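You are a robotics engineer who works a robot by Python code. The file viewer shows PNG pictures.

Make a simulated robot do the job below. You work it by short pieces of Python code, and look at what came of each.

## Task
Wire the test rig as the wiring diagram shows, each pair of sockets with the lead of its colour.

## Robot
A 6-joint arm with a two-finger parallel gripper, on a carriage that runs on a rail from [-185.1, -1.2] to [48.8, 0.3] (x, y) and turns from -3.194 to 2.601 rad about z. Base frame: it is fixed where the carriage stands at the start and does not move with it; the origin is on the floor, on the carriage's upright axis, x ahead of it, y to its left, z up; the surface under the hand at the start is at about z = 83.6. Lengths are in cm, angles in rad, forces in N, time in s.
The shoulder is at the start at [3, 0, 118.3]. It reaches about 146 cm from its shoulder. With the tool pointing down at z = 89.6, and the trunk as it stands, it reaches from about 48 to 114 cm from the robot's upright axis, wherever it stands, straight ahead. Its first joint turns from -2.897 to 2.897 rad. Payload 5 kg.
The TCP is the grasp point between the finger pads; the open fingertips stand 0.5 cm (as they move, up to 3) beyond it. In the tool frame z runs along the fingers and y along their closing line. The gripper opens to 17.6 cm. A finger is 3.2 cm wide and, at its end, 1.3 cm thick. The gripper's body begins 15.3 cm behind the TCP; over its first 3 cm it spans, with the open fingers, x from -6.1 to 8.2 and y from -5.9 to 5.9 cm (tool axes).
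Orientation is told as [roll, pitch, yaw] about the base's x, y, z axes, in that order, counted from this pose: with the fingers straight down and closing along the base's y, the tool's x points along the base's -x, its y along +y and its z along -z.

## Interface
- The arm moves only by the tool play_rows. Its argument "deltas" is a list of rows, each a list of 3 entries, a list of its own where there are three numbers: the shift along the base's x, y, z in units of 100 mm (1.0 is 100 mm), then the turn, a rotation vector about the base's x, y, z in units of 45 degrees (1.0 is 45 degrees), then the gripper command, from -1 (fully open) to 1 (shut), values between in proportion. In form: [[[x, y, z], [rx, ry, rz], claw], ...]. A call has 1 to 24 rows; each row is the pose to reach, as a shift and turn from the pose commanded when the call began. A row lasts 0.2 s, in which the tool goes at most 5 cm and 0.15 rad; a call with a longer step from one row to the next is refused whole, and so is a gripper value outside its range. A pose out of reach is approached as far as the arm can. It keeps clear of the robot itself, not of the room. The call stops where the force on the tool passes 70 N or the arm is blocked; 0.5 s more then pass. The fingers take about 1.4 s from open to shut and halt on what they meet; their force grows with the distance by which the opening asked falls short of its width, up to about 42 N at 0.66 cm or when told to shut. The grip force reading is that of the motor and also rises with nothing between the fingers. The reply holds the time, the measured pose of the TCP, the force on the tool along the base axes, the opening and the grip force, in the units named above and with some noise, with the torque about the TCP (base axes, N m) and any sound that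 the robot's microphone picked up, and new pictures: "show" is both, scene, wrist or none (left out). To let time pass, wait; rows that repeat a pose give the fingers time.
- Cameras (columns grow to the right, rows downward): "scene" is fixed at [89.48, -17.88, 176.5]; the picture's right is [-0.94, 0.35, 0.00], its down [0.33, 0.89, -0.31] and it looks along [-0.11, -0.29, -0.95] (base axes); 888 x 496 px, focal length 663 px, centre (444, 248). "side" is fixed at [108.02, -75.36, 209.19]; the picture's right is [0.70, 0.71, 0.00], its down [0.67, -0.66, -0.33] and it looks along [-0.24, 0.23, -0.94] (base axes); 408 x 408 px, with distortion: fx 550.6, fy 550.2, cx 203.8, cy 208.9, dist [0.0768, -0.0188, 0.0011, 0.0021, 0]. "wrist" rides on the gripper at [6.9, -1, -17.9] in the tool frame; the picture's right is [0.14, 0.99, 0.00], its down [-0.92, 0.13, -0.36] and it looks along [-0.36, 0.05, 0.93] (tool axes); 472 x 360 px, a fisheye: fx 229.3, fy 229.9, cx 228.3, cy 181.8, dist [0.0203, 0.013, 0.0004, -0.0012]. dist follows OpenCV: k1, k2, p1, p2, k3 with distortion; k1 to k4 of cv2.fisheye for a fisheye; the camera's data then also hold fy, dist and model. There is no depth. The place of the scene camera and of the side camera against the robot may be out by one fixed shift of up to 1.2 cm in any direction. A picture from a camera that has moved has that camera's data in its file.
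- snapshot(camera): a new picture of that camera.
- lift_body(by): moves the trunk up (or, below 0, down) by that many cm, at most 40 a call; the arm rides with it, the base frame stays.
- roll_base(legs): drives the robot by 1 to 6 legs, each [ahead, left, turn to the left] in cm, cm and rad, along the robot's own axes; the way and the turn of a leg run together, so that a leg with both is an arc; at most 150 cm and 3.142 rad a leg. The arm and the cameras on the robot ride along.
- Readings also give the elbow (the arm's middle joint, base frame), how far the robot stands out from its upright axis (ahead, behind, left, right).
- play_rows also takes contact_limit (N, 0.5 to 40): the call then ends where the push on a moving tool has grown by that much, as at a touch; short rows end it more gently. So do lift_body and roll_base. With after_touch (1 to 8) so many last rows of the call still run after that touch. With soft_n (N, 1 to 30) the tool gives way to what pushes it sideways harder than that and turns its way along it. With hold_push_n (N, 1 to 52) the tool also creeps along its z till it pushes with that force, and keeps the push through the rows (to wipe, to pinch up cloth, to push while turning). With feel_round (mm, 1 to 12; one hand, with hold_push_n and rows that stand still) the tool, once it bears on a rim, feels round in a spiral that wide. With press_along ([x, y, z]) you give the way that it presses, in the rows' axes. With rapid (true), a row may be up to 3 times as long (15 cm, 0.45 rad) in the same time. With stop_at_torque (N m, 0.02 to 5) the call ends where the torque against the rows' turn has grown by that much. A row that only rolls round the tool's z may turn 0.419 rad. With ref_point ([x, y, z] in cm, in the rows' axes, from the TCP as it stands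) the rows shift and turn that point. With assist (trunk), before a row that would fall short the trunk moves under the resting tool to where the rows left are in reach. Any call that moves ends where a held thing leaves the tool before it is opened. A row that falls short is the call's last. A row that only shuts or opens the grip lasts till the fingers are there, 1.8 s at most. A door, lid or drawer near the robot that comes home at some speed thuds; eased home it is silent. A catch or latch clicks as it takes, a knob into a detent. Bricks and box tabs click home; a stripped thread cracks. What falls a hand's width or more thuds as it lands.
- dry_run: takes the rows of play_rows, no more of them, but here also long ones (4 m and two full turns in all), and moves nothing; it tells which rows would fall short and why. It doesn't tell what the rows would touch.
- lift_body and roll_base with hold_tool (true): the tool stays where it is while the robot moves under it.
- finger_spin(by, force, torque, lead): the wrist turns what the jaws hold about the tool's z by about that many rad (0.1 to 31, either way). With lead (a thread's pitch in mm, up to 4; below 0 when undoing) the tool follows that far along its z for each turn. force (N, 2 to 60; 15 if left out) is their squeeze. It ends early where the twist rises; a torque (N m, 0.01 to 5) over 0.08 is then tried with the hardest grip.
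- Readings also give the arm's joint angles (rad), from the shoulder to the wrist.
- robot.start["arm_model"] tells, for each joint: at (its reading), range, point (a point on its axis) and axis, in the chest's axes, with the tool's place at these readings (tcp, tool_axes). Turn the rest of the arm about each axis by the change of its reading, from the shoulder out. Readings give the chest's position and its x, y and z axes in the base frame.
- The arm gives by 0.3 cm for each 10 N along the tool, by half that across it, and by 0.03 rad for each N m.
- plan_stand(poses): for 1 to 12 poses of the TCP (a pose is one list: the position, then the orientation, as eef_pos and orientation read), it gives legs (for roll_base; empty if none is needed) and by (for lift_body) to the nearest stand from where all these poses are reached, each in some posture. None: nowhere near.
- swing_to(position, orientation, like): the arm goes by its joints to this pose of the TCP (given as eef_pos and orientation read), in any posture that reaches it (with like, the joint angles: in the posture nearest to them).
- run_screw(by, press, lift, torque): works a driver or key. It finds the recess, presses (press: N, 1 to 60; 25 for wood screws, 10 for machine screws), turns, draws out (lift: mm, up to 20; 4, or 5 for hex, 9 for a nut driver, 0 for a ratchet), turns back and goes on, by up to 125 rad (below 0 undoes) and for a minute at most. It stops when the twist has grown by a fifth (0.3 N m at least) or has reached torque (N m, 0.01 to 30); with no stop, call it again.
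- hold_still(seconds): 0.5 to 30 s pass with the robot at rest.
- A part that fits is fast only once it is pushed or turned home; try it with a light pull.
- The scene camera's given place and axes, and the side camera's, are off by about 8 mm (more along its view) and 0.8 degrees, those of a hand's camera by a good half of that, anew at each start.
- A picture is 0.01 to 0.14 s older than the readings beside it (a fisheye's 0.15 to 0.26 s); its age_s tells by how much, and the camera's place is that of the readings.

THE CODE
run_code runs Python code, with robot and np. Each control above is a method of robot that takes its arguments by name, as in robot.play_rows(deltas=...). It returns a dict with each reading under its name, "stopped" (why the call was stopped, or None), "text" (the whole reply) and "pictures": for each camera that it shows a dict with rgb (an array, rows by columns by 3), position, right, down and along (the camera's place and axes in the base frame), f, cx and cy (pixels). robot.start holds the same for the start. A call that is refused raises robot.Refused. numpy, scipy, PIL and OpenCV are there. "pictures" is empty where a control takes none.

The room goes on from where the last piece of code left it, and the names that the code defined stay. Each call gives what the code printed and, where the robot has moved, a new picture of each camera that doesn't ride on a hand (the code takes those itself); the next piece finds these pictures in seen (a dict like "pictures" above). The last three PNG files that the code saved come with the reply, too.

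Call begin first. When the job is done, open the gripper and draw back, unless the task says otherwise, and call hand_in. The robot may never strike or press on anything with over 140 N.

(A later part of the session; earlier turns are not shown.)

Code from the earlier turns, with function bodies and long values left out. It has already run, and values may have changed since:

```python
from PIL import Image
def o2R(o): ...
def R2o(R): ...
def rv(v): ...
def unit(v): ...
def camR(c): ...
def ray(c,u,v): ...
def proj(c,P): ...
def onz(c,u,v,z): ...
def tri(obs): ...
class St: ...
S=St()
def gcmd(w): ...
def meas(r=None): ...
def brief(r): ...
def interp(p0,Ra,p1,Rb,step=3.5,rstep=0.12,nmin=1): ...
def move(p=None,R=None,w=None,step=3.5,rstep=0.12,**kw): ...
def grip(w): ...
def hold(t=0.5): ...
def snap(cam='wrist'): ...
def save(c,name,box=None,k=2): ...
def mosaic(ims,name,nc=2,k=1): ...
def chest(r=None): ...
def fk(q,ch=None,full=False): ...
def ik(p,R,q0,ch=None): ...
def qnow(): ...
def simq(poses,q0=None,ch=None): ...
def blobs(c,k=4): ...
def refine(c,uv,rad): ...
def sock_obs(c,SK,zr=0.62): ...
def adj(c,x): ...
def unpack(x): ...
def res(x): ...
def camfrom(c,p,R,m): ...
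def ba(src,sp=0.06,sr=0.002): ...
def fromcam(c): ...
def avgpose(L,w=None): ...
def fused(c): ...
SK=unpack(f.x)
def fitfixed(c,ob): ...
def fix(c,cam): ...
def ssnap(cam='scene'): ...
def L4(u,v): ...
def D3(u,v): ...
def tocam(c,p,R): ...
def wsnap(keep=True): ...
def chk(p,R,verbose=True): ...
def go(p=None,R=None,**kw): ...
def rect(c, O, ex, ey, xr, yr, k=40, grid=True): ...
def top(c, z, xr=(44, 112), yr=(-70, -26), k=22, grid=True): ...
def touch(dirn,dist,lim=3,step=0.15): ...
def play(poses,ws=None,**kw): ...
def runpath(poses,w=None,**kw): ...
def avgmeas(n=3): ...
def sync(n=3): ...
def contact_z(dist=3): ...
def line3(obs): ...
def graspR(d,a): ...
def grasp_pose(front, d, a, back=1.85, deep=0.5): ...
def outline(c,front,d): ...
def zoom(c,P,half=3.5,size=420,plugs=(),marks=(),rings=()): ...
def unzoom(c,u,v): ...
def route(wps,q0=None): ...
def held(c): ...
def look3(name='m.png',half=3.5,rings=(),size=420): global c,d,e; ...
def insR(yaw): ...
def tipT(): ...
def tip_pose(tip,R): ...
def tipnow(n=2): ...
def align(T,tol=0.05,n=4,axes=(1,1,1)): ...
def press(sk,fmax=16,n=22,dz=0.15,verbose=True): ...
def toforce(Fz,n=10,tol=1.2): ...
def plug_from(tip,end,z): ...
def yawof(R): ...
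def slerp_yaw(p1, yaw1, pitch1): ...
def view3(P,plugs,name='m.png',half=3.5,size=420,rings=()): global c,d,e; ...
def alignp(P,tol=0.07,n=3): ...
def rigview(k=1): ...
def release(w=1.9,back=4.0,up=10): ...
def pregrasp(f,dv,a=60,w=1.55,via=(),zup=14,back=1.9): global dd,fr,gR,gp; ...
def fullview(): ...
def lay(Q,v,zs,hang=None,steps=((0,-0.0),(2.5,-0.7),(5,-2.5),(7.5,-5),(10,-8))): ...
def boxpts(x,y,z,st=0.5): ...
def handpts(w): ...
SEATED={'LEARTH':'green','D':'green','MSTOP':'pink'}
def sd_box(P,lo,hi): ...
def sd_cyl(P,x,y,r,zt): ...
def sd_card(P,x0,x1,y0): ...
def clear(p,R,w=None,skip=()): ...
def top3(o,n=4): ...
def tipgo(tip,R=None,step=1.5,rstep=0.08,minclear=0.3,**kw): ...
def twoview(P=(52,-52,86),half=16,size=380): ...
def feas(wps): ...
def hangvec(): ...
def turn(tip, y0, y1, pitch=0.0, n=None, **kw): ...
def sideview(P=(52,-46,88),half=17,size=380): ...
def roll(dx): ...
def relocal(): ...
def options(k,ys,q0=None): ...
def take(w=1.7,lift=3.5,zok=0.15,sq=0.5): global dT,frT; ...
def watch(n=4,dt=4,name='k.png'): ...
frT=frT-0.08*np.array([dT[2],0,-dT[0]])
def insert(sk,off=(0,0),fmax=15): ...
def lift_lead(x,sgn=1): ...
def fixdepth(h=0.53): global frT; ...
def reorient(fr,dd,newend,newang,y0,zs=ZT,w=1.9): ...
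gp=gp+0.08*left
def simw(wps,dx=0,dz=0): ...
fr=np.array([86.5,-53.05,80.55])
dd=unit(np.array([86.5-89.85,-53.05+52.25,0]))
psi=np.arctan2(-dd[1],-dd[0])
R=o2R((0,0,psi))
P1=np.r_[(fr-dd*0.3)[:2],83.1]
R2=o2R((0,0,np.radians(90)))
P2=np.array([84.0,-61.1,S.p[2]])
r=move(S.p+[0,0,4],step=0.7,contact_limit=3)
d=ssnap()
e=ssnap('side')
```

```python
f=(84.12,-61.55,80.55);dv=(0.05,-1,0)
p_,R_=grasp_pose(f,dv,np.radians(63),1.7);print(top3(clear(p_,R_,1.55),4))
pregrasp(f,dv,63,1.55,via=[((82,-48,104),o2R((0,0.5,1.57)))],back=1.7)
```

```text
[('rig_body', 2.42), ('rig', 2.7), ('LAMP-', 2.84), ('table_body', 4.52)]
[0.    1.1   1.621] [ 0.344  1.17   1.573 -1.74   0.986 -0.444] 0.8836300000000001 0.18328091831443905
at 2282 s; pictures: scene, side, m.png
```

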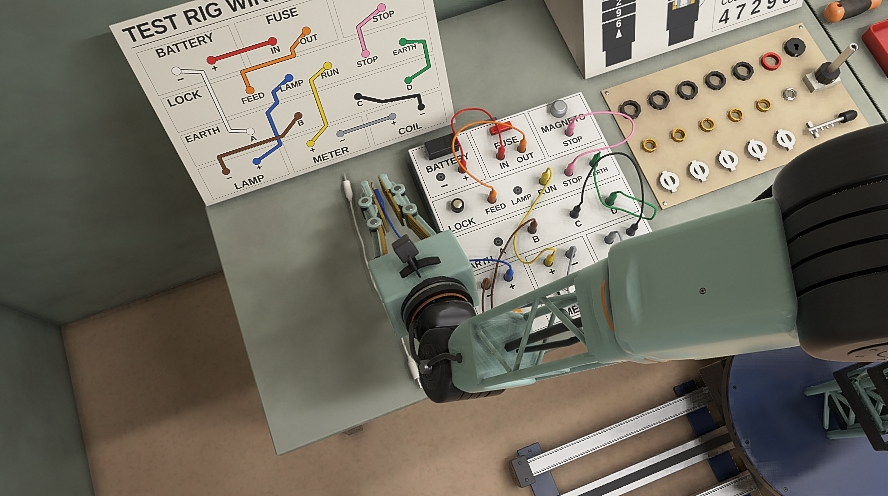

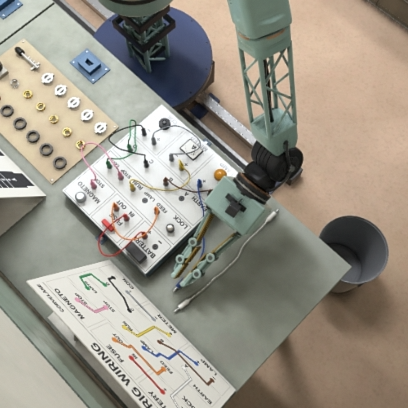

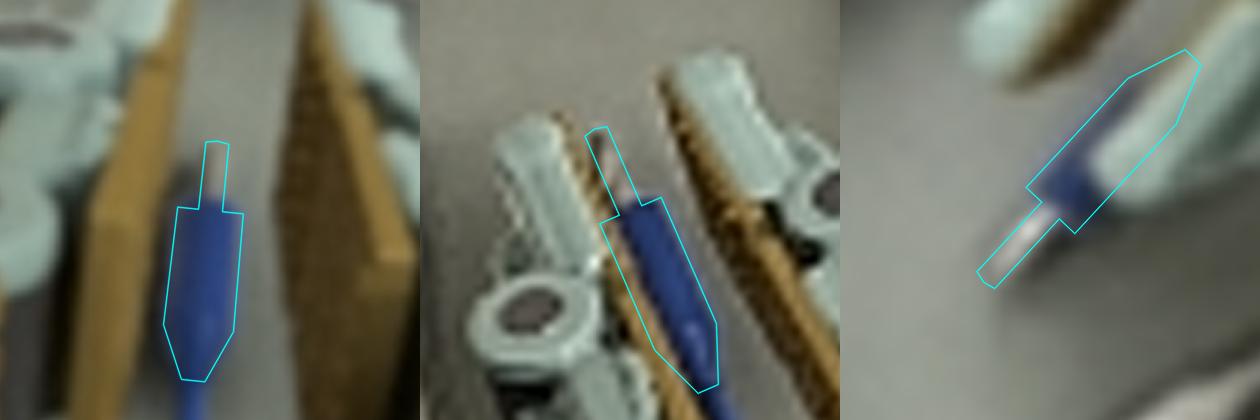

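```python
ok=take(1.55,lift=1.5);print(ok)
if ok: watch(2,3);fixdepth()
options('LLAMP',[1.35,1.57,1.75])
```

```text
touch True [-0.067 -0.001 -0.083] along -0.0024400066306851267 [0.26  0.335 0.155]
t 2293.1 p [83.88, -58.06, 82.71] o [-0.009, 1.104, 1.62] F [-0.3, 1.1, 0.2] T [0.0, 0.02, 0.01] w 1.04 gf 26.8 stop None mean force: [0.37, 0.27, -0.16]
[-0.33   0.     4.121] [0.449 0.    0.893] [ 0.145 -0.12  -0.02 ]
t 2296.8 p [83.96, -58.18, 84.18] o [-0.009, 1.104, 1.62] F [0.1, -0.4, -0.3] T [0.05, 0.02, -0.05] w 1.04 gf 27.2 stop None
True
1.04 26.3 | 1.04 26.9 | depth was 0.5728660157724714 back 1.6885264390860035 gap 0.2506641828789287
LLAMP 1.35 [('rig', 0.23), ('RUN', 0.81), ('FIN', 1.36), ('FEED', 1.55)]
LLAMP 1.57 [('rig', 0.23), ('RUN', 1.15), ('FEED', 1.18), ('FOUT', 1.57)]
LLAMP 1.75 [('rig', 0.23), ('FEED', 0.91), ('FOUT', 1.14), ('RUN', 1.54)]
at 2301 s; pictures: scene, side, k.png
```

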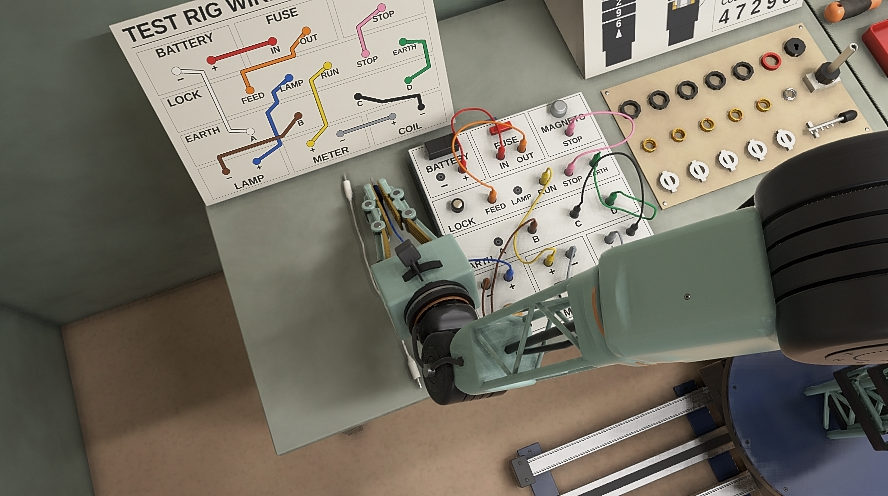

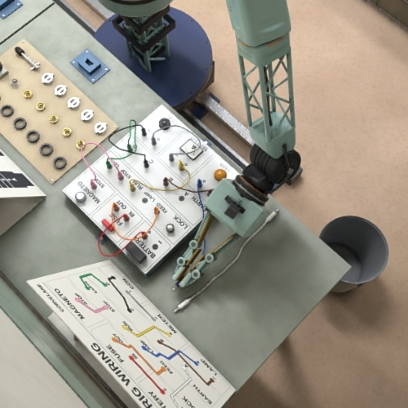

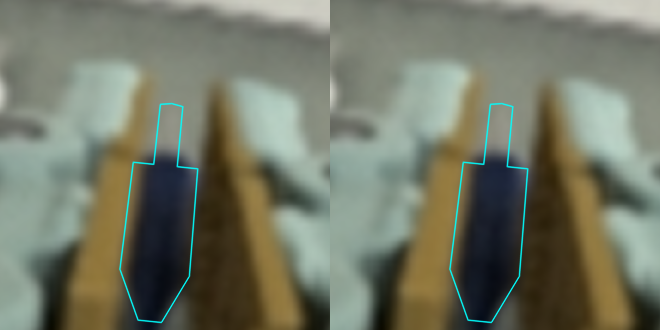

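```python
sk=SK['LLAMP']
tipgo((83,-60,89),step=1.0,contact_limit=3)
tipgo((80,-55,95),step=1.2,contact_limit=3)
tipgo((76,-50,98),insR(1.57),contact_limit=3)
tipgo((69,-45,101),contact_limit=3)
tipgo((59,-45,97),contact_limit=3);hold(0.5)
a=twoview((65,-45,89),16,420)
tipgo((59,-48,94),contact_limit=3);tipgo((63,-52,92),contact_limit=3)
tipgo(sk+[0,0,5],step=1.0,contact_limit=3);hold(1)
b=twoview((65,-45,89),16,420)
Image.fromarray(np.hstack([a,b])).save('t.png')
look3(rings=[sk],half=6)
```

```text
at 2331 s; pictures: scene, side, t.png, m.png
```

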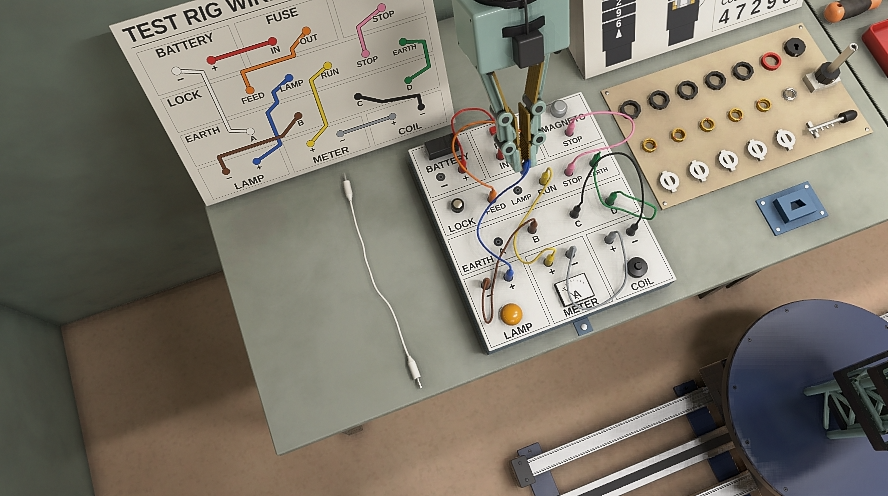

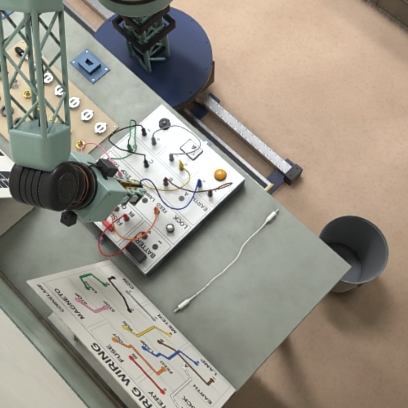

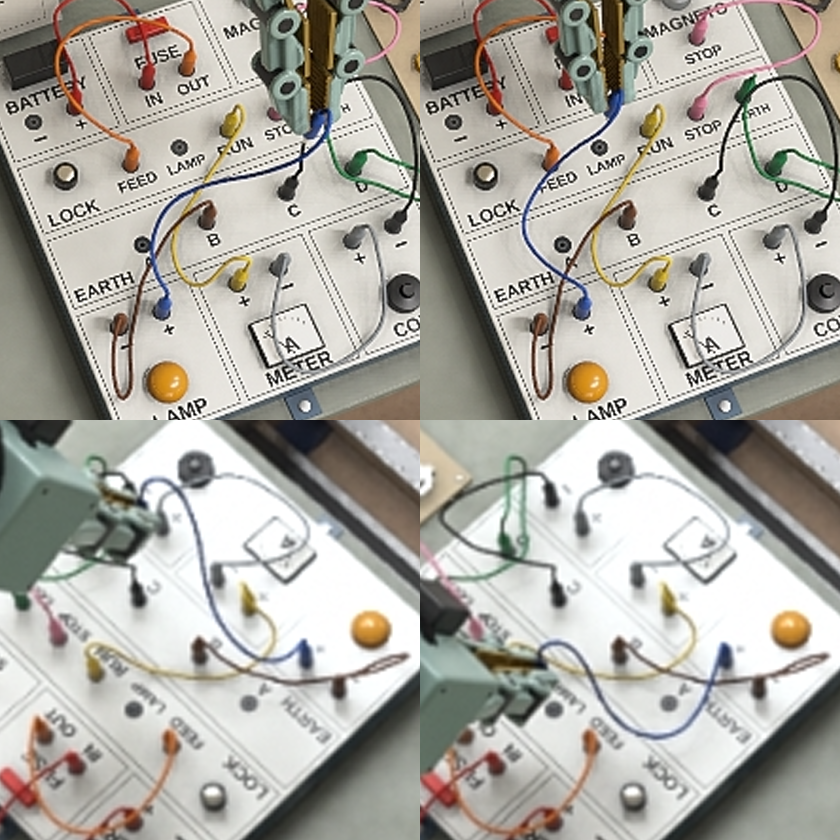

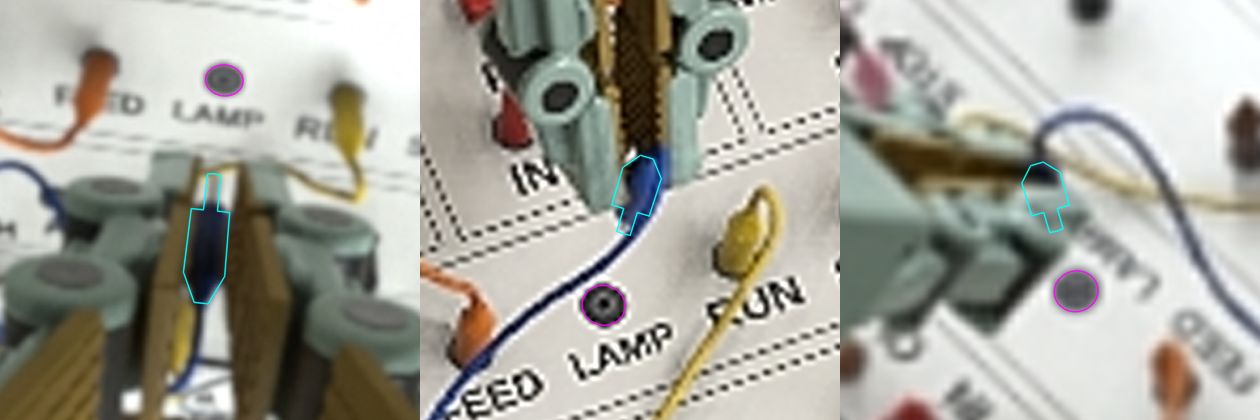

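```python
tipgo((64,-50,96),contact_limit=3);tipgo((66,-43,102),contact_limit=3);tipgo((64,-34,101),contact_limit=3)
tipgo((58,-31,95),contact_limit=3);hold(0.5)
a=twoview((65,-40,89),16,420)
tipgo((58,-33,92),contact_limit=3);tipgo((58,-40,92.5),contact_limit=3);hold(0.5)
b=twoview((65,-40,89),16,420)
Image.fromarray(np.hstack([a,b])).save('t.png')
```

```text
at 2353 s; pictures: scene, side, t.png
```

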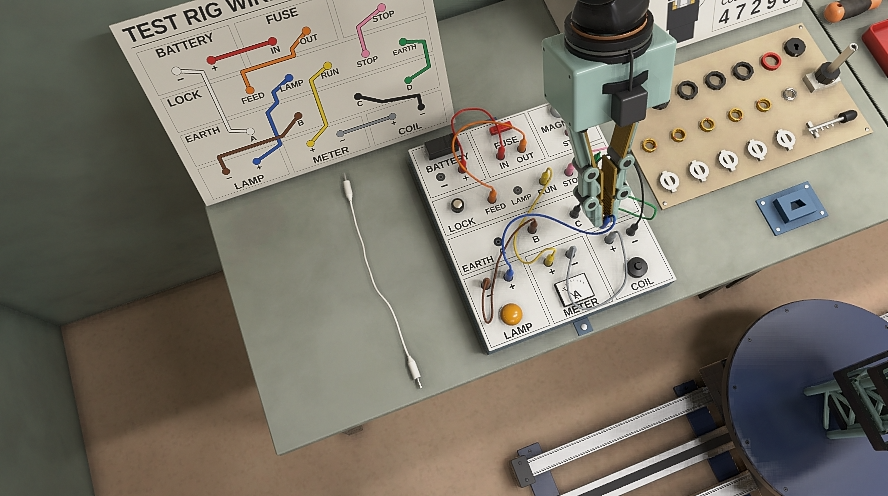

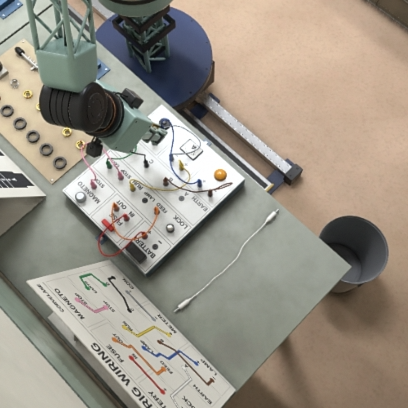

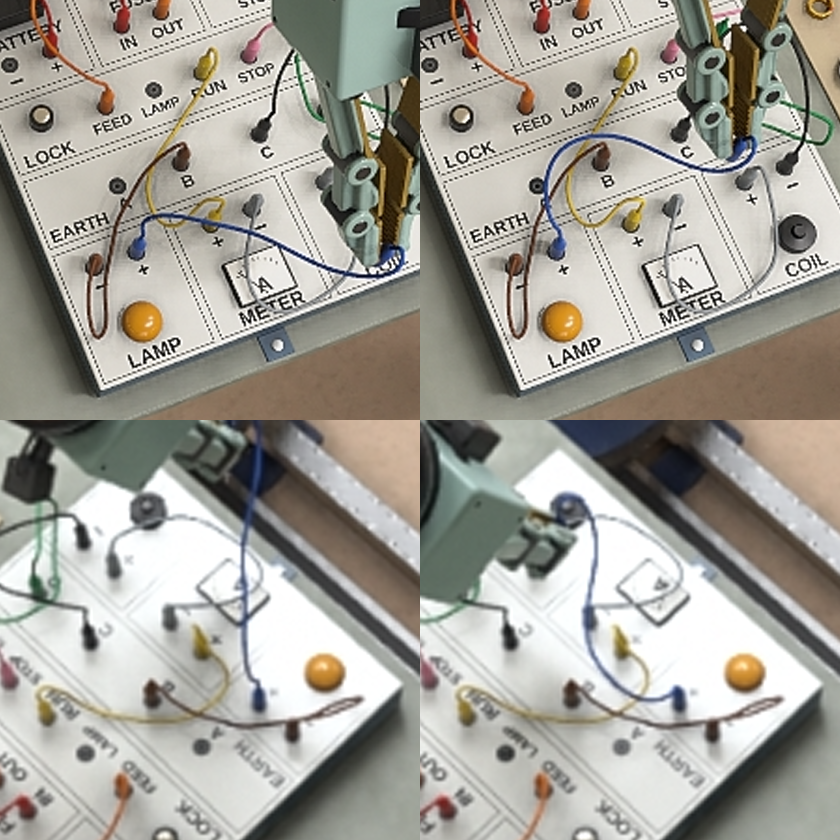

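```python
tipgo((59,-46,92.5),contact_limit=3);tipgo((62,-51.5,91),contact_limit=3)
tipgo(sk+[0,0,5],step=1.0,contact_limit=3)
tipgo(sk+[0,0,1.5],step=0.6,contact_limit=3);hold(1)
Image.fromarray(np.hstack([zoom(ssnap(),(67,-48,86),12,520),zoom(ssnap('side'),(67,-48,86),12,520)])).save('t.png')
look3(rings=[sk],half=4)
```

```text
at 2364 s; pictures: scene, side, t.png, m.png
```

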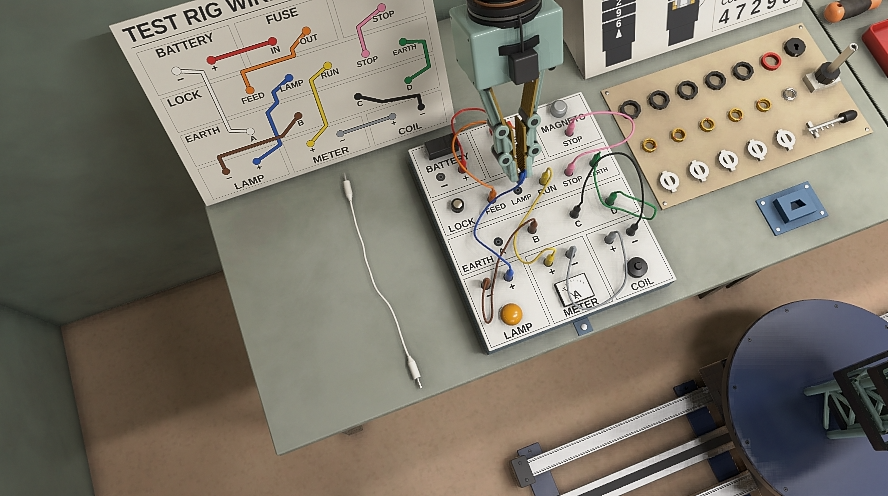

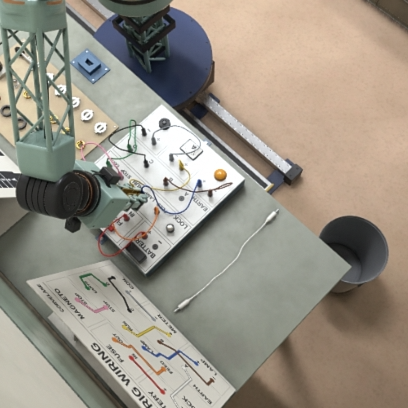

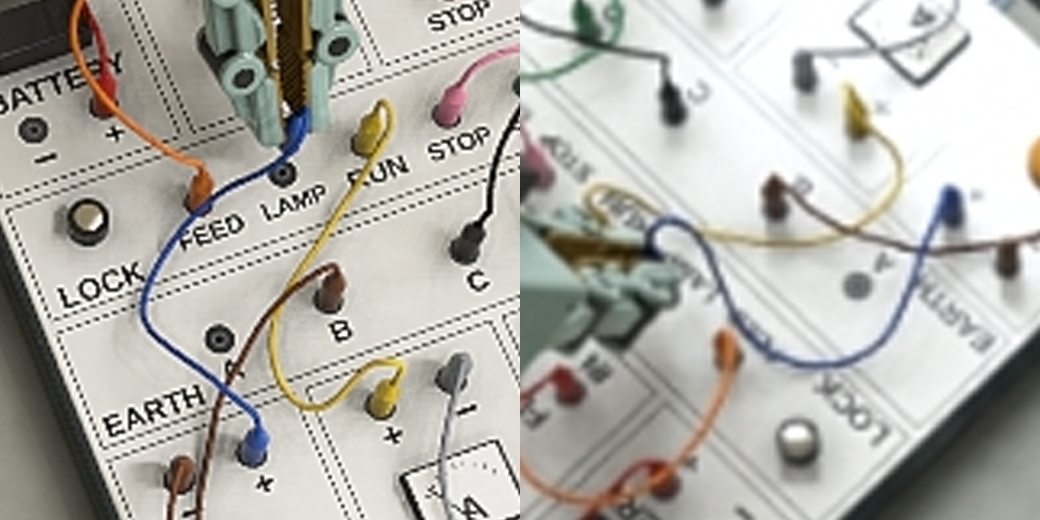

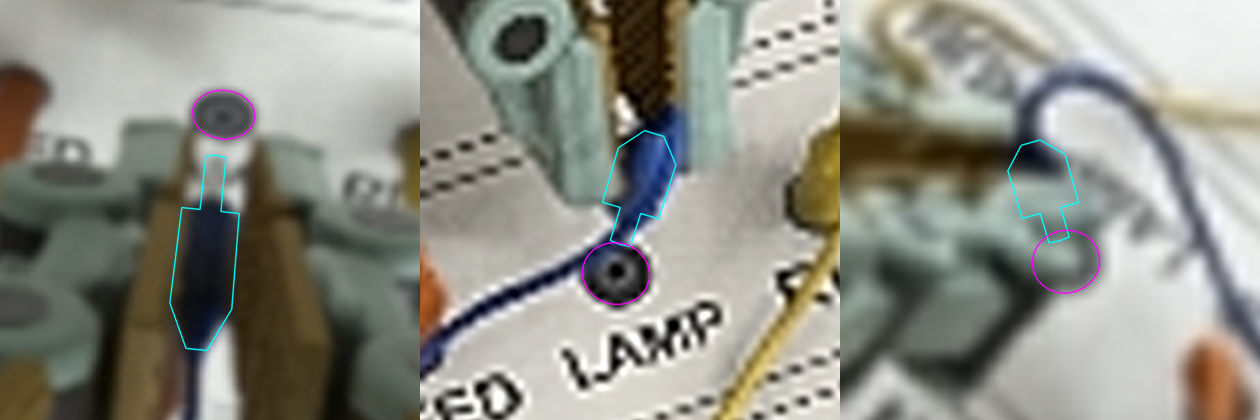

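```python
ok=insert(sk);print(ok)
look3(rings=[sk],half=4)
```

```text
aligned [ 0.01  -0.036  0.   ] [ 0.005 -0.007 -1.   ] [ 0.03 -0.17 -0.14]
touch False [ 0.007  0.083 -0.939] [1.4   0.255 1.125]
SOUND heard snap
[[ 0.07  0.11 -1.04 -1.68  1.32  1.95]
 [ 0.    0.04 -1.66 -0.16 -0.5   6.52]
 [ 0.04  0.   -1.8   0.7  -1.83  9.5 ]
 [ 0.01  0.04 -1.77  2.    0.44 11.82]
 [-0.02  0.06 -1.69 -0.56  2.46 16.57]]
snap at -1.7901408917765593 torque [0.518 0.022] if all on plug [0.453 0.009] w 1.04
True
at 2388 s; pictures: scene, side, m.png
```

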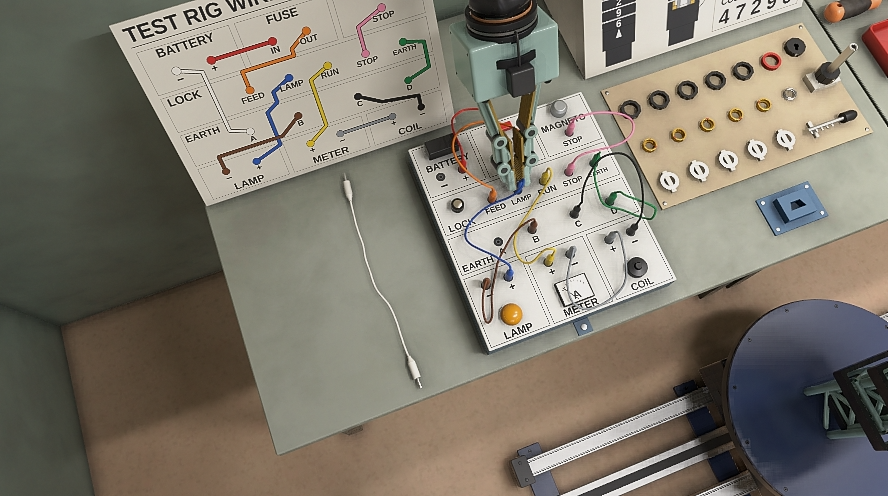

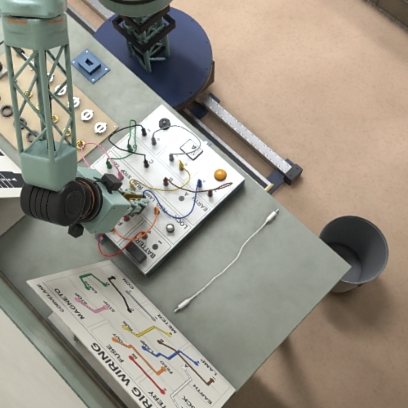

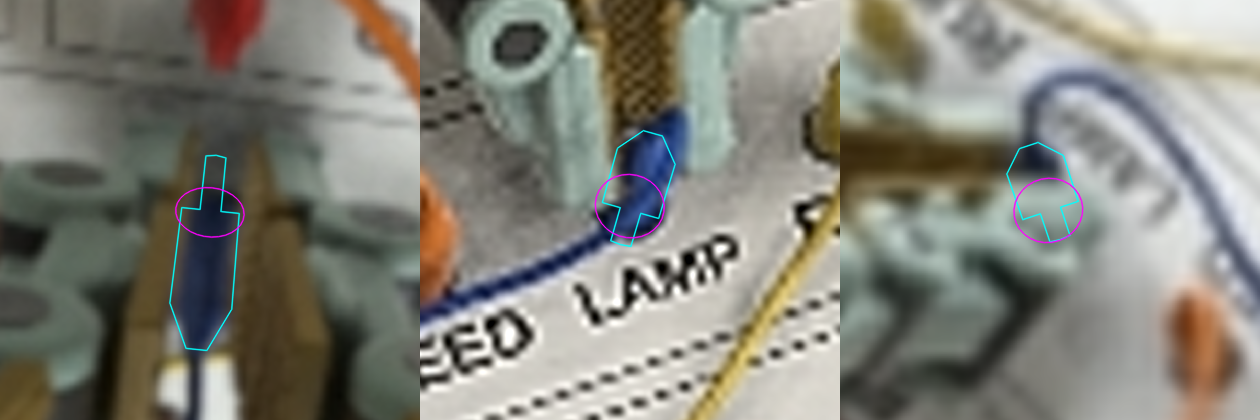

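```python
release(1.7);SEATED['LLAMP']='blue'
go((62,-52,108),o2R((0,0,1.57)));go((52,-46,108));hold(1)
d=ssnap();e=ssnap('side')
mosaic([top(d,83.75,(62,80),(-66,-36),36),top(e,83.75,(62,80),(-66,-36),36)],'m.png',2)
```

```text
t 2399.7 p [63.76, -57.56, 101.17] o [-0.007, -0.459, 1.571] F [-0.7, 0.0, 1.2] T [0.05, 0.02, 0.02] w 1.69 gf 0.1 stop None
at 2403 s; pictures: scene, side, m.png
```

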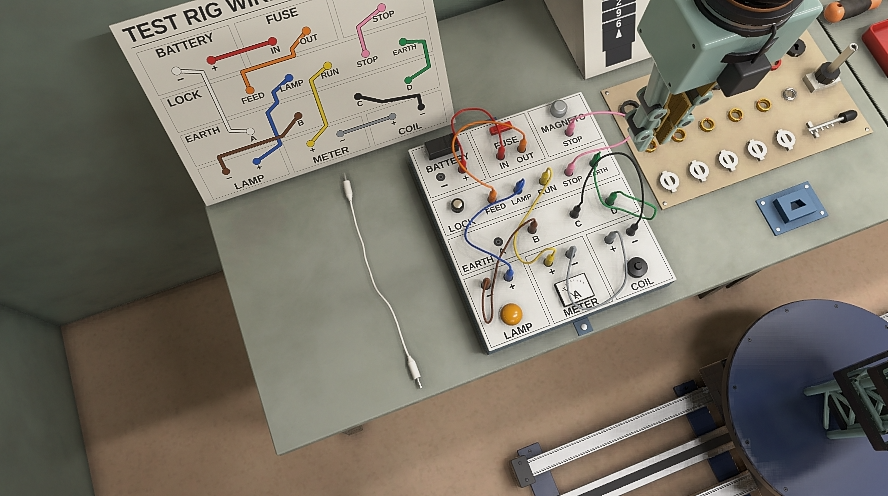

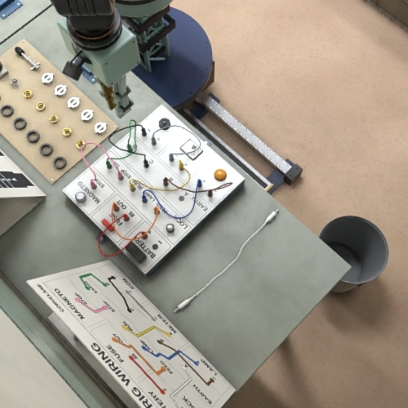

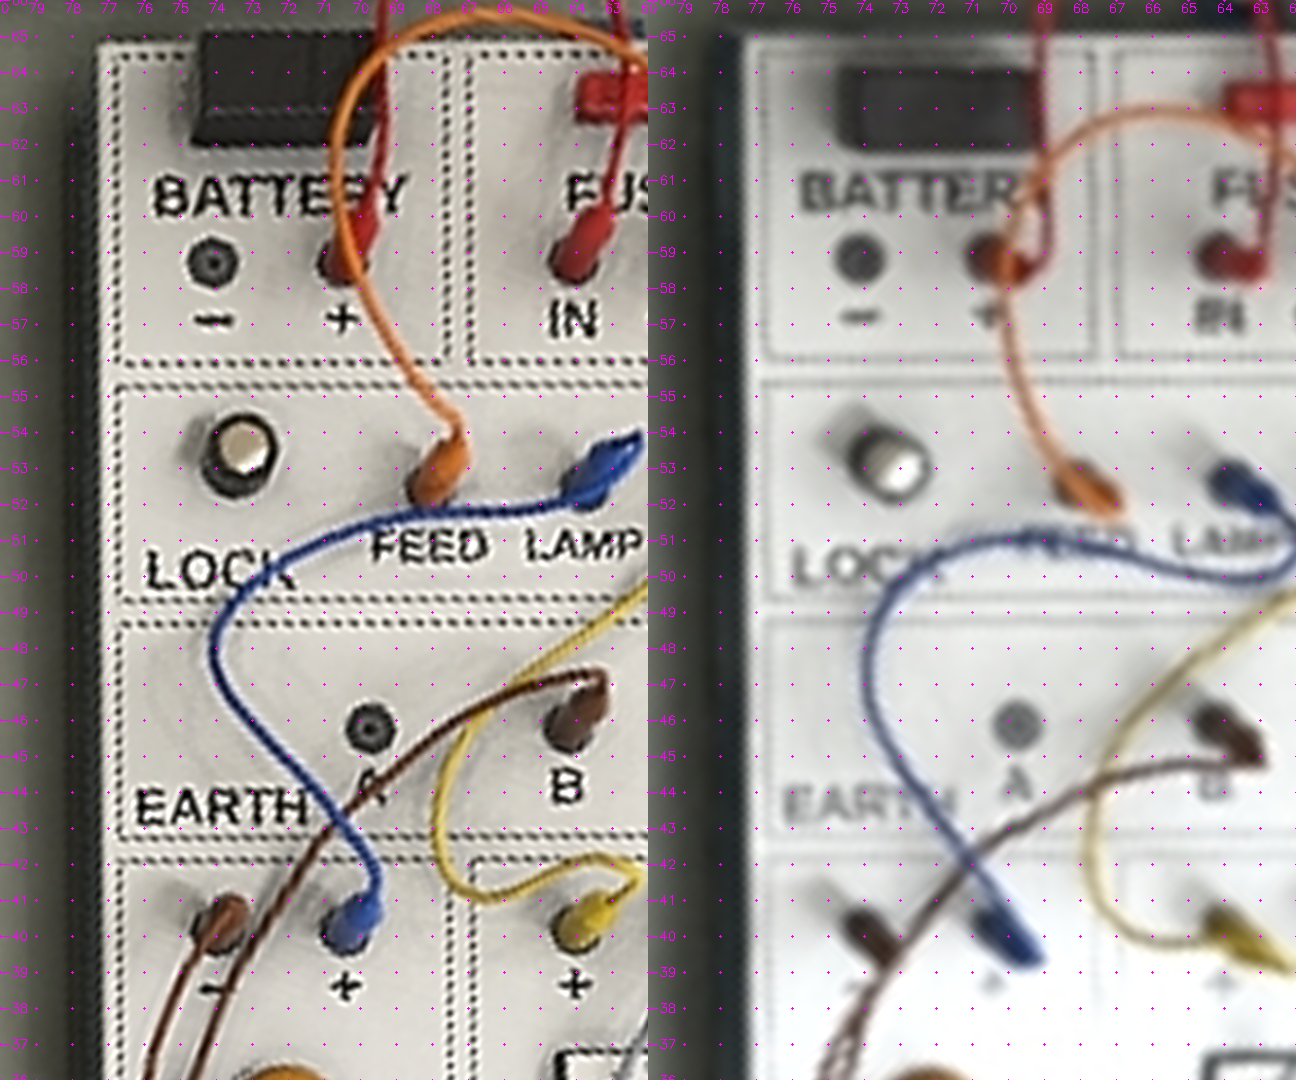

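```python
mosaic([top(d,80.55,(83,93),(-39,-27),50),top(e,80.55,(83,93),(-39,-27),50)],'m.png',2)
f=(87.95,-31.38,80.55);dv=(0,1,0)
p_,R_=grasp_pose(f,dv,np.radians(64),1.65);print(R2o(R_),top3(clear(p_,R_,1.55),4))
W=[((70,-42,106),o2R((0,0,0.6))),((78,-40,104),o2R((0,0,-0.5))),((84,-38,102),o2R((0,0.3,-1.57))),(p_+[0,0,14],R_),(p_,R_)]
W2=[tip_pose(t,R) for t,R in [((87,-37,88),R_),((85,-44,93),insR(-1.57)),((79,-56,92),insR(-1.8)),(SK['BAT-']+[0,0,5],insR(-1.8)),(SK['BAT-']-[0,0,1.6],insR(-1.8))]]
print(route(W));print(route(W+W2))
options('BAT-',[-1.57,-1.7,-1.8,-1.9,-2.0])
```

```text
[ 0.     1.117 -1.571] [('table_body', 4.19), ('card', 4.84), ('rig_body', 5.2), ('rig', 6.89)]
{'ok': True, 'marg': array([2.106, 0.584, 0.58 , 2.036, 0.185, 0.677]), 'dq': np.float64(0.1318779479841128), 'q5': np.float64(0.686), 'q': array([0.653, 1.475, 0.691, 0.816, 1.78 , 0.736])}
{'ok': True, 'marg': array([2.106, 0.556, 0.416, 2.036, 0.045, 0.677]), 'dq': np.float64(0.18986327779684387), 'q5': np.float64(0.6325798811839852), 'q': array([ 0.513,  0.94 ,  1.595, -0.817,  0.633,  1.962])}
BAT- -1.57 [('rig', 0.23), ('BAT+', 0.57), ('lock', 1.51), ('FEED', 2.72)]
BAT- -1.7 [('rig', 0.23), ('BAT+', 0.87), ('lock', 1.29), ('battery', 2.77)]
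BAT- -1.8 [('rig', 0.23), ('BAT+', 0.83), ('lock', 1.14), ('battery', 2.65)]
BAT- -1.9 [('rig', 0.23), ('BAT+', 0.86), ('lock', 0.94), ('battery', 2.51)]
BAT- -2.0 [('rig', 0.23), ('lock', 0.73), ('BAT+', 0.93), ('battery', 2.34)]
at 2403 s; pictures: m.png
```

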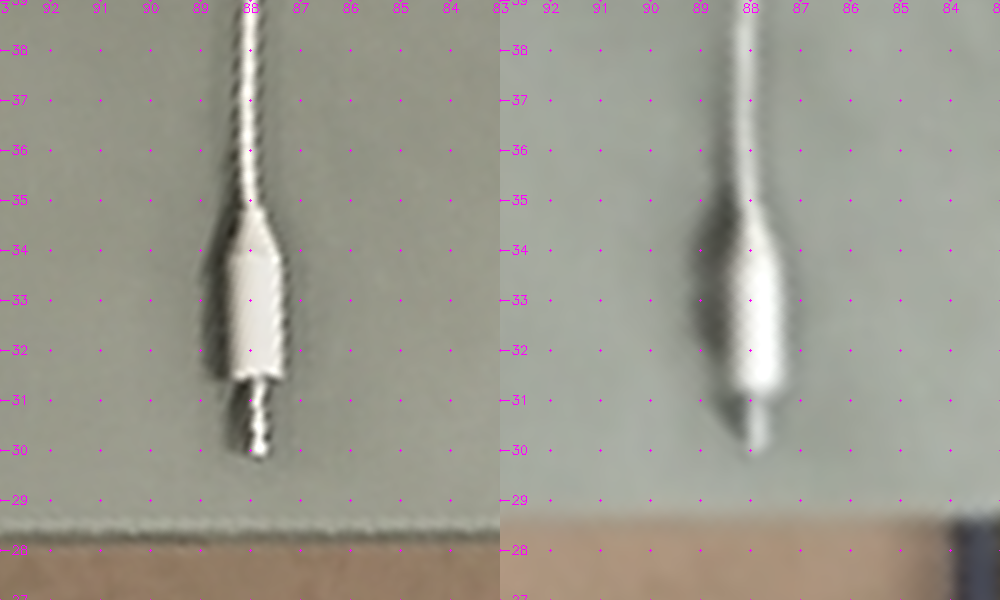

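```python
f=(87.88,-31.35,80.55);dv=(-0.025,1,0)
pregrasp(f,dv,64,1.55,via=W[:3],back=1.65,zup=10)
```

```text
[ 0.     1.117 -1.546] [0.648 1.492 0.649 0.806 1.81  0.743] 0.17494228703961 0.1318779479841128
at 2417 s; pictures: scene, side, m.png
```

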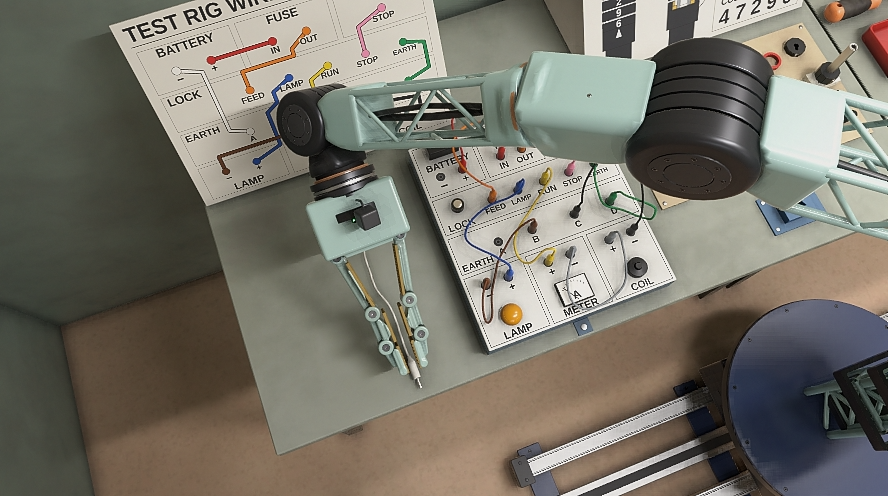

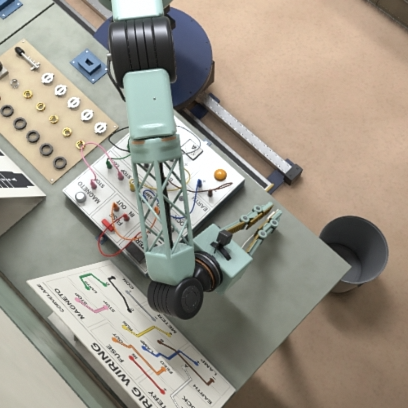

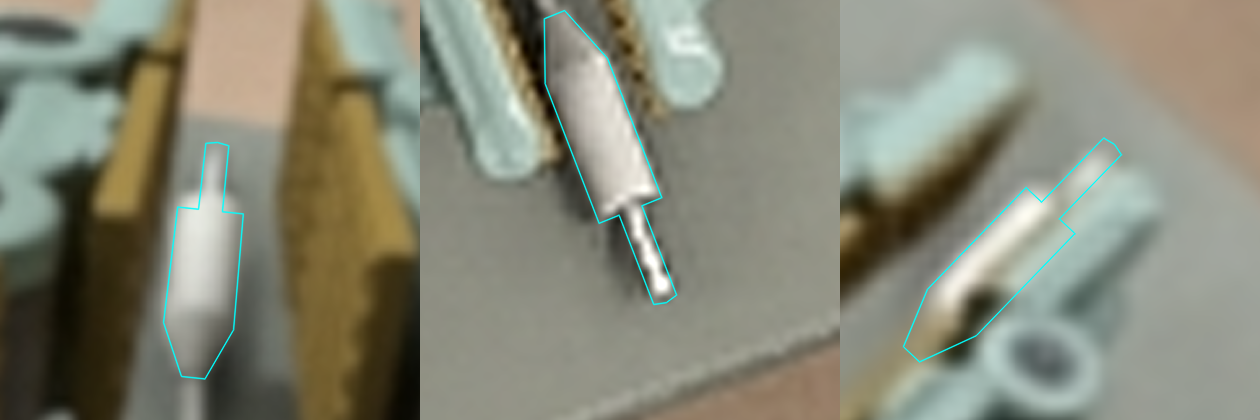

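```python
ok=take(1.55,lift=1.2);print(ok)
if ok: watch(2,3);fixdepth()
options('BAT-',[-1.7,-1.8,-1.9])
```

```text
touch True [-0.197  0.113 -0.108] along 0.11739650215196104 [-0.12   0.115  0.275]
t 2428.2 p [87.77, -34.79, 82.58] o [-0.006, 1.122, -1.548] F [-0.5, -0.4, -0.3] T [0.0, -0.01, -0.01] w 1.0 gf 26.6 stop None mean force: [-0.23, -0.02, 0.26]
[-0.394  0.     3.976] [0.435 0.    0.901] [-0.085 -0.035 -0.105]
t 2431.9 p [87.73, -34.83, 83.94] o [-0.004, 1.121, -1.549] F [-0.1, 0.1, -0.5] T [-0.02, -0.01, 0.01] w 1.0 gf 26.4 stop None
True
1.0 26.7 | 1.0 26.7 | depth was 0.6055665642664511 back 1.5208393299883733 gap 0.12990096922981337
BAT- -1.7 [('rig', 0.11), ('BAT+', 0.87), ('lock', 1.29), ('battery', 2.77)]
BAT- -1.8 [('rig', 0.11), ('BAT+', 0.83), ('lock', 1.12), ('battery', 2.65)]
BAT- -1.9 [('rig', 0.11), ('BAT+', 0.86), ('lock', 0.92), ('battery', 2.51)]
at 2436 s; pictures: scene, side, k.png
```

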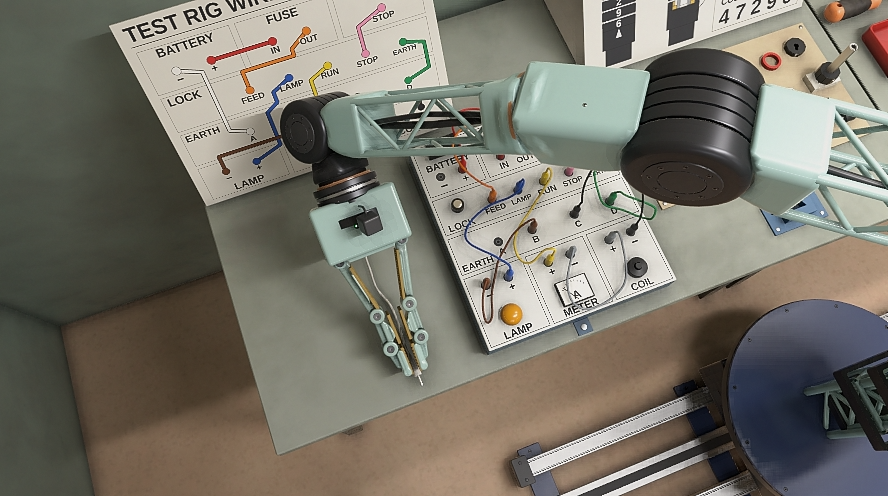

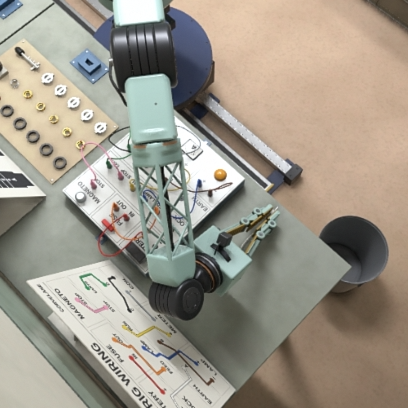

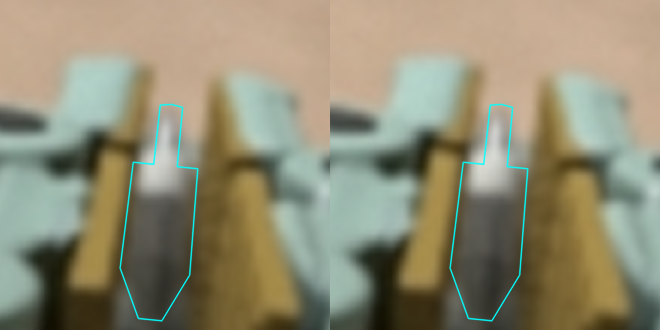

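```python
r=move(S.p+[0,0,-1.15],step=0.25,contact_limit=3);hold(0.5);p,R,F=avgmeas(2);print(p-gp,F)
f2=p+R@frT;f2[2]=80.55;print(f2)
grip(1.55);hold(0.5);move(S.p+[0,0,3],step=0.6,contact_limit=3)
fr=f2;gp,gR=grasp_pose(fr,dd,np.radians(64),1.85)
move(gp+[0,0,3],gR,step=0.5);hold(0.5)
view3(fr,[(fr,dd)])
```

```text
[-0.144  0.05  -0.006] [ 0.055  0.11  -0.21 ]
[ 87.718 -31.421  80.55 ]
at 2443 s; pictures: scene, side, m.png
```

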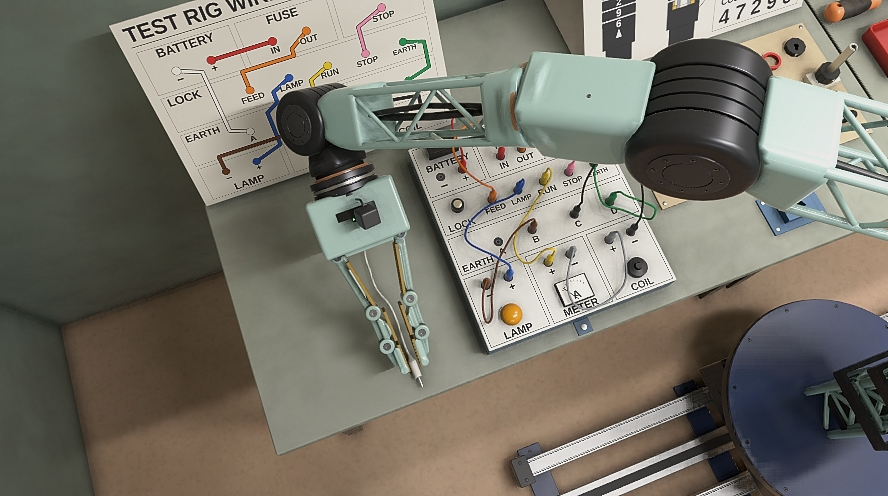

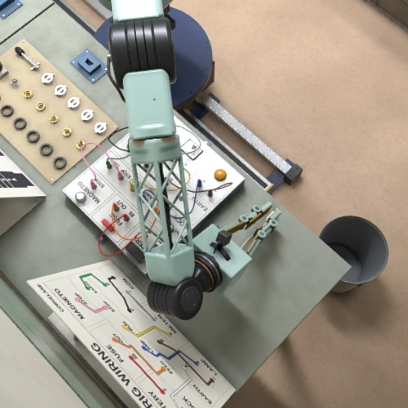

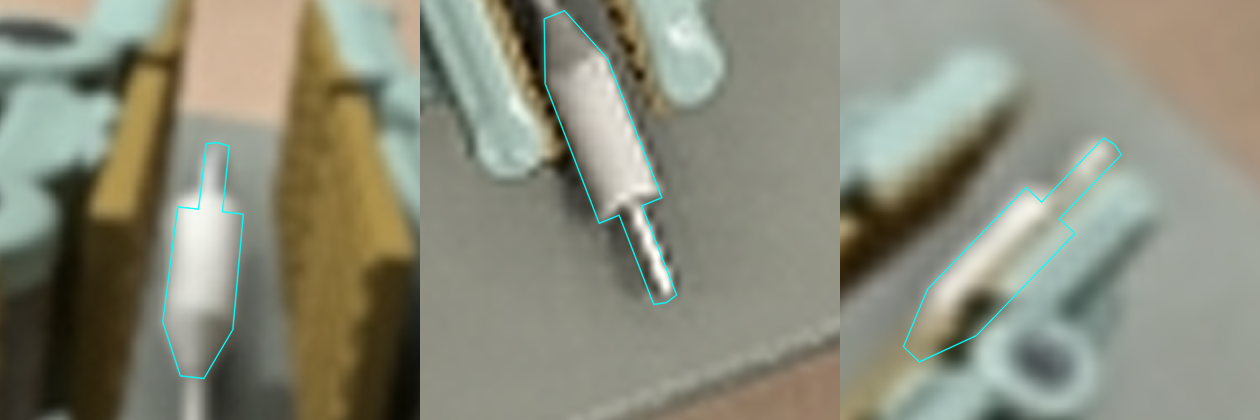

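```python
ok=take(1.55,lift=1.2);print(ok)
if ok: watch(2,3);fixdepth()
options('BAT-',[-1.8])
R1=o2R((0,0.8,-1.57));R2=o2R((0,0.2,-1.57))
print(feas([((87.5,-32,86),R1),((86,-39,90),R2),((85,-46,90),insR(-1.57)),((81,-56,89.5),insR(-1.8)),(SK['BAT-']+[0,0,4],insR(-1.8))]))
```

```text
touch True [-0.012 -0.037 -0.116] along -0.03696648667824559 [-0.15  -0.03   0.295]
t 2455.8 p [87.83, -35.23, 82.7] o [-0.001, 1.111, -1.547] F [-0.1, 0.0, -0.5] T [0.04, 0.03, -0.02] w 1.0 gf 26.5 stop None mean force: [0.57, 0.02, 0.44]
[-0.195  0.     4.356] [0.443 0.    0.896] [0.43 0.07 0.78]
t 2459.6 p [87.86, -35.31, 83.94] o [-0.001, 1.11, -1.549] F [-0.2, -0.3, -0.5] T [-0.03, 0.03, -0.04] w 1.0 gf 26.6 stop None
True
1.0 26.8 | 1.0 26.5 | depth was 0.6004567746836522 back 1.9546567940022317 gap 0.5357949823419086
BAT- -1.8 [('rig', 0.51), ('BAT+', 0.83), ('lock', 1.31), ('battery', 2.65)]
{'ok': True, 'marg': array([2.213, 0.586, 0.628, 2.061, 0.197, 1.134]), 'dq': np.float64(0.19544290674389275), 'q5': np.float64(0.6812309881095279), 'q': array([ 0.516,  0.872,  1.59 , -0.741,  0.681,  1.868])}
at 2464 s; pictures: scene, side, k.png
```

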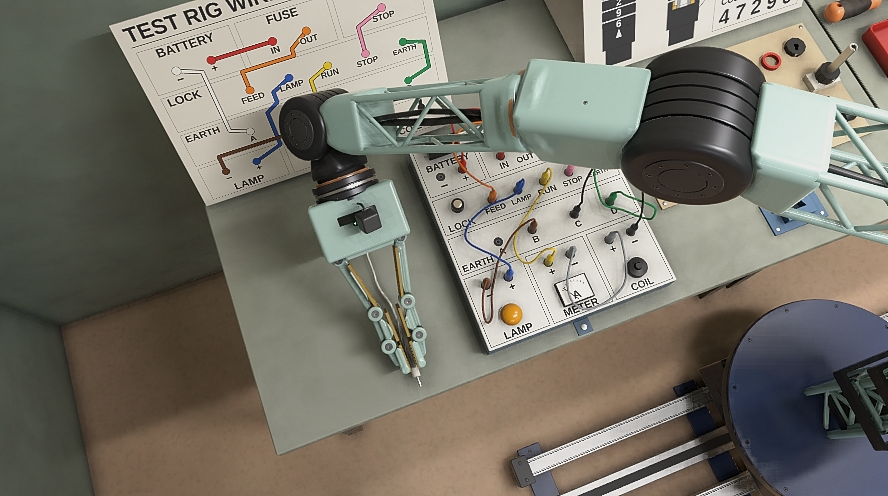

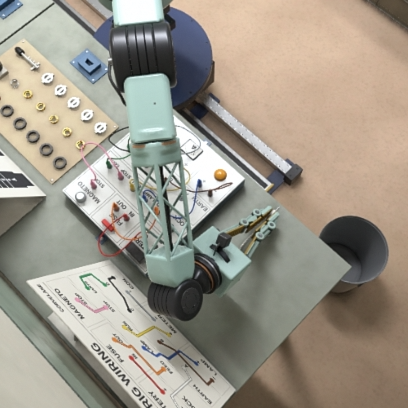

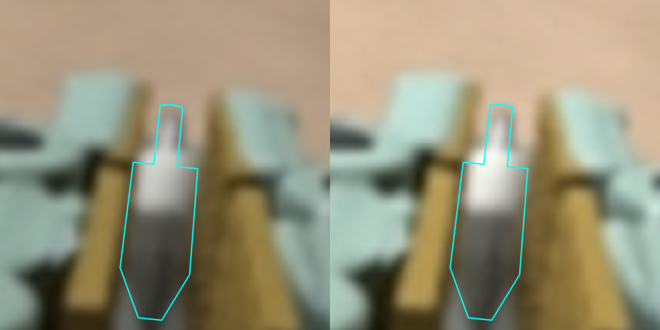

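```python
sk=SK['BAT-']
tipgo((87.5,-32,86),R1,step=1.0);tipgo((86,-39,90),R2,step=1.0);tipgo((85,-46,90),insR(-1.57),step=1.0);hold(0.5)
print(S.last['gripper_width'])
a=twoview((84,-54,85),16,420)
tipgo((81,-56,89.5),insR(-1.8),step=1.0,contact_limit=3);hold(0.5)
b=twoview((84,-54,85),16,420)
Image.fromarray(np.hstack([a,b])).save('t.png');watch(1)
```

```text
1.0
1.0 26.7 |
at 2476 s; pictures: scene, side, t.png, k.png
```

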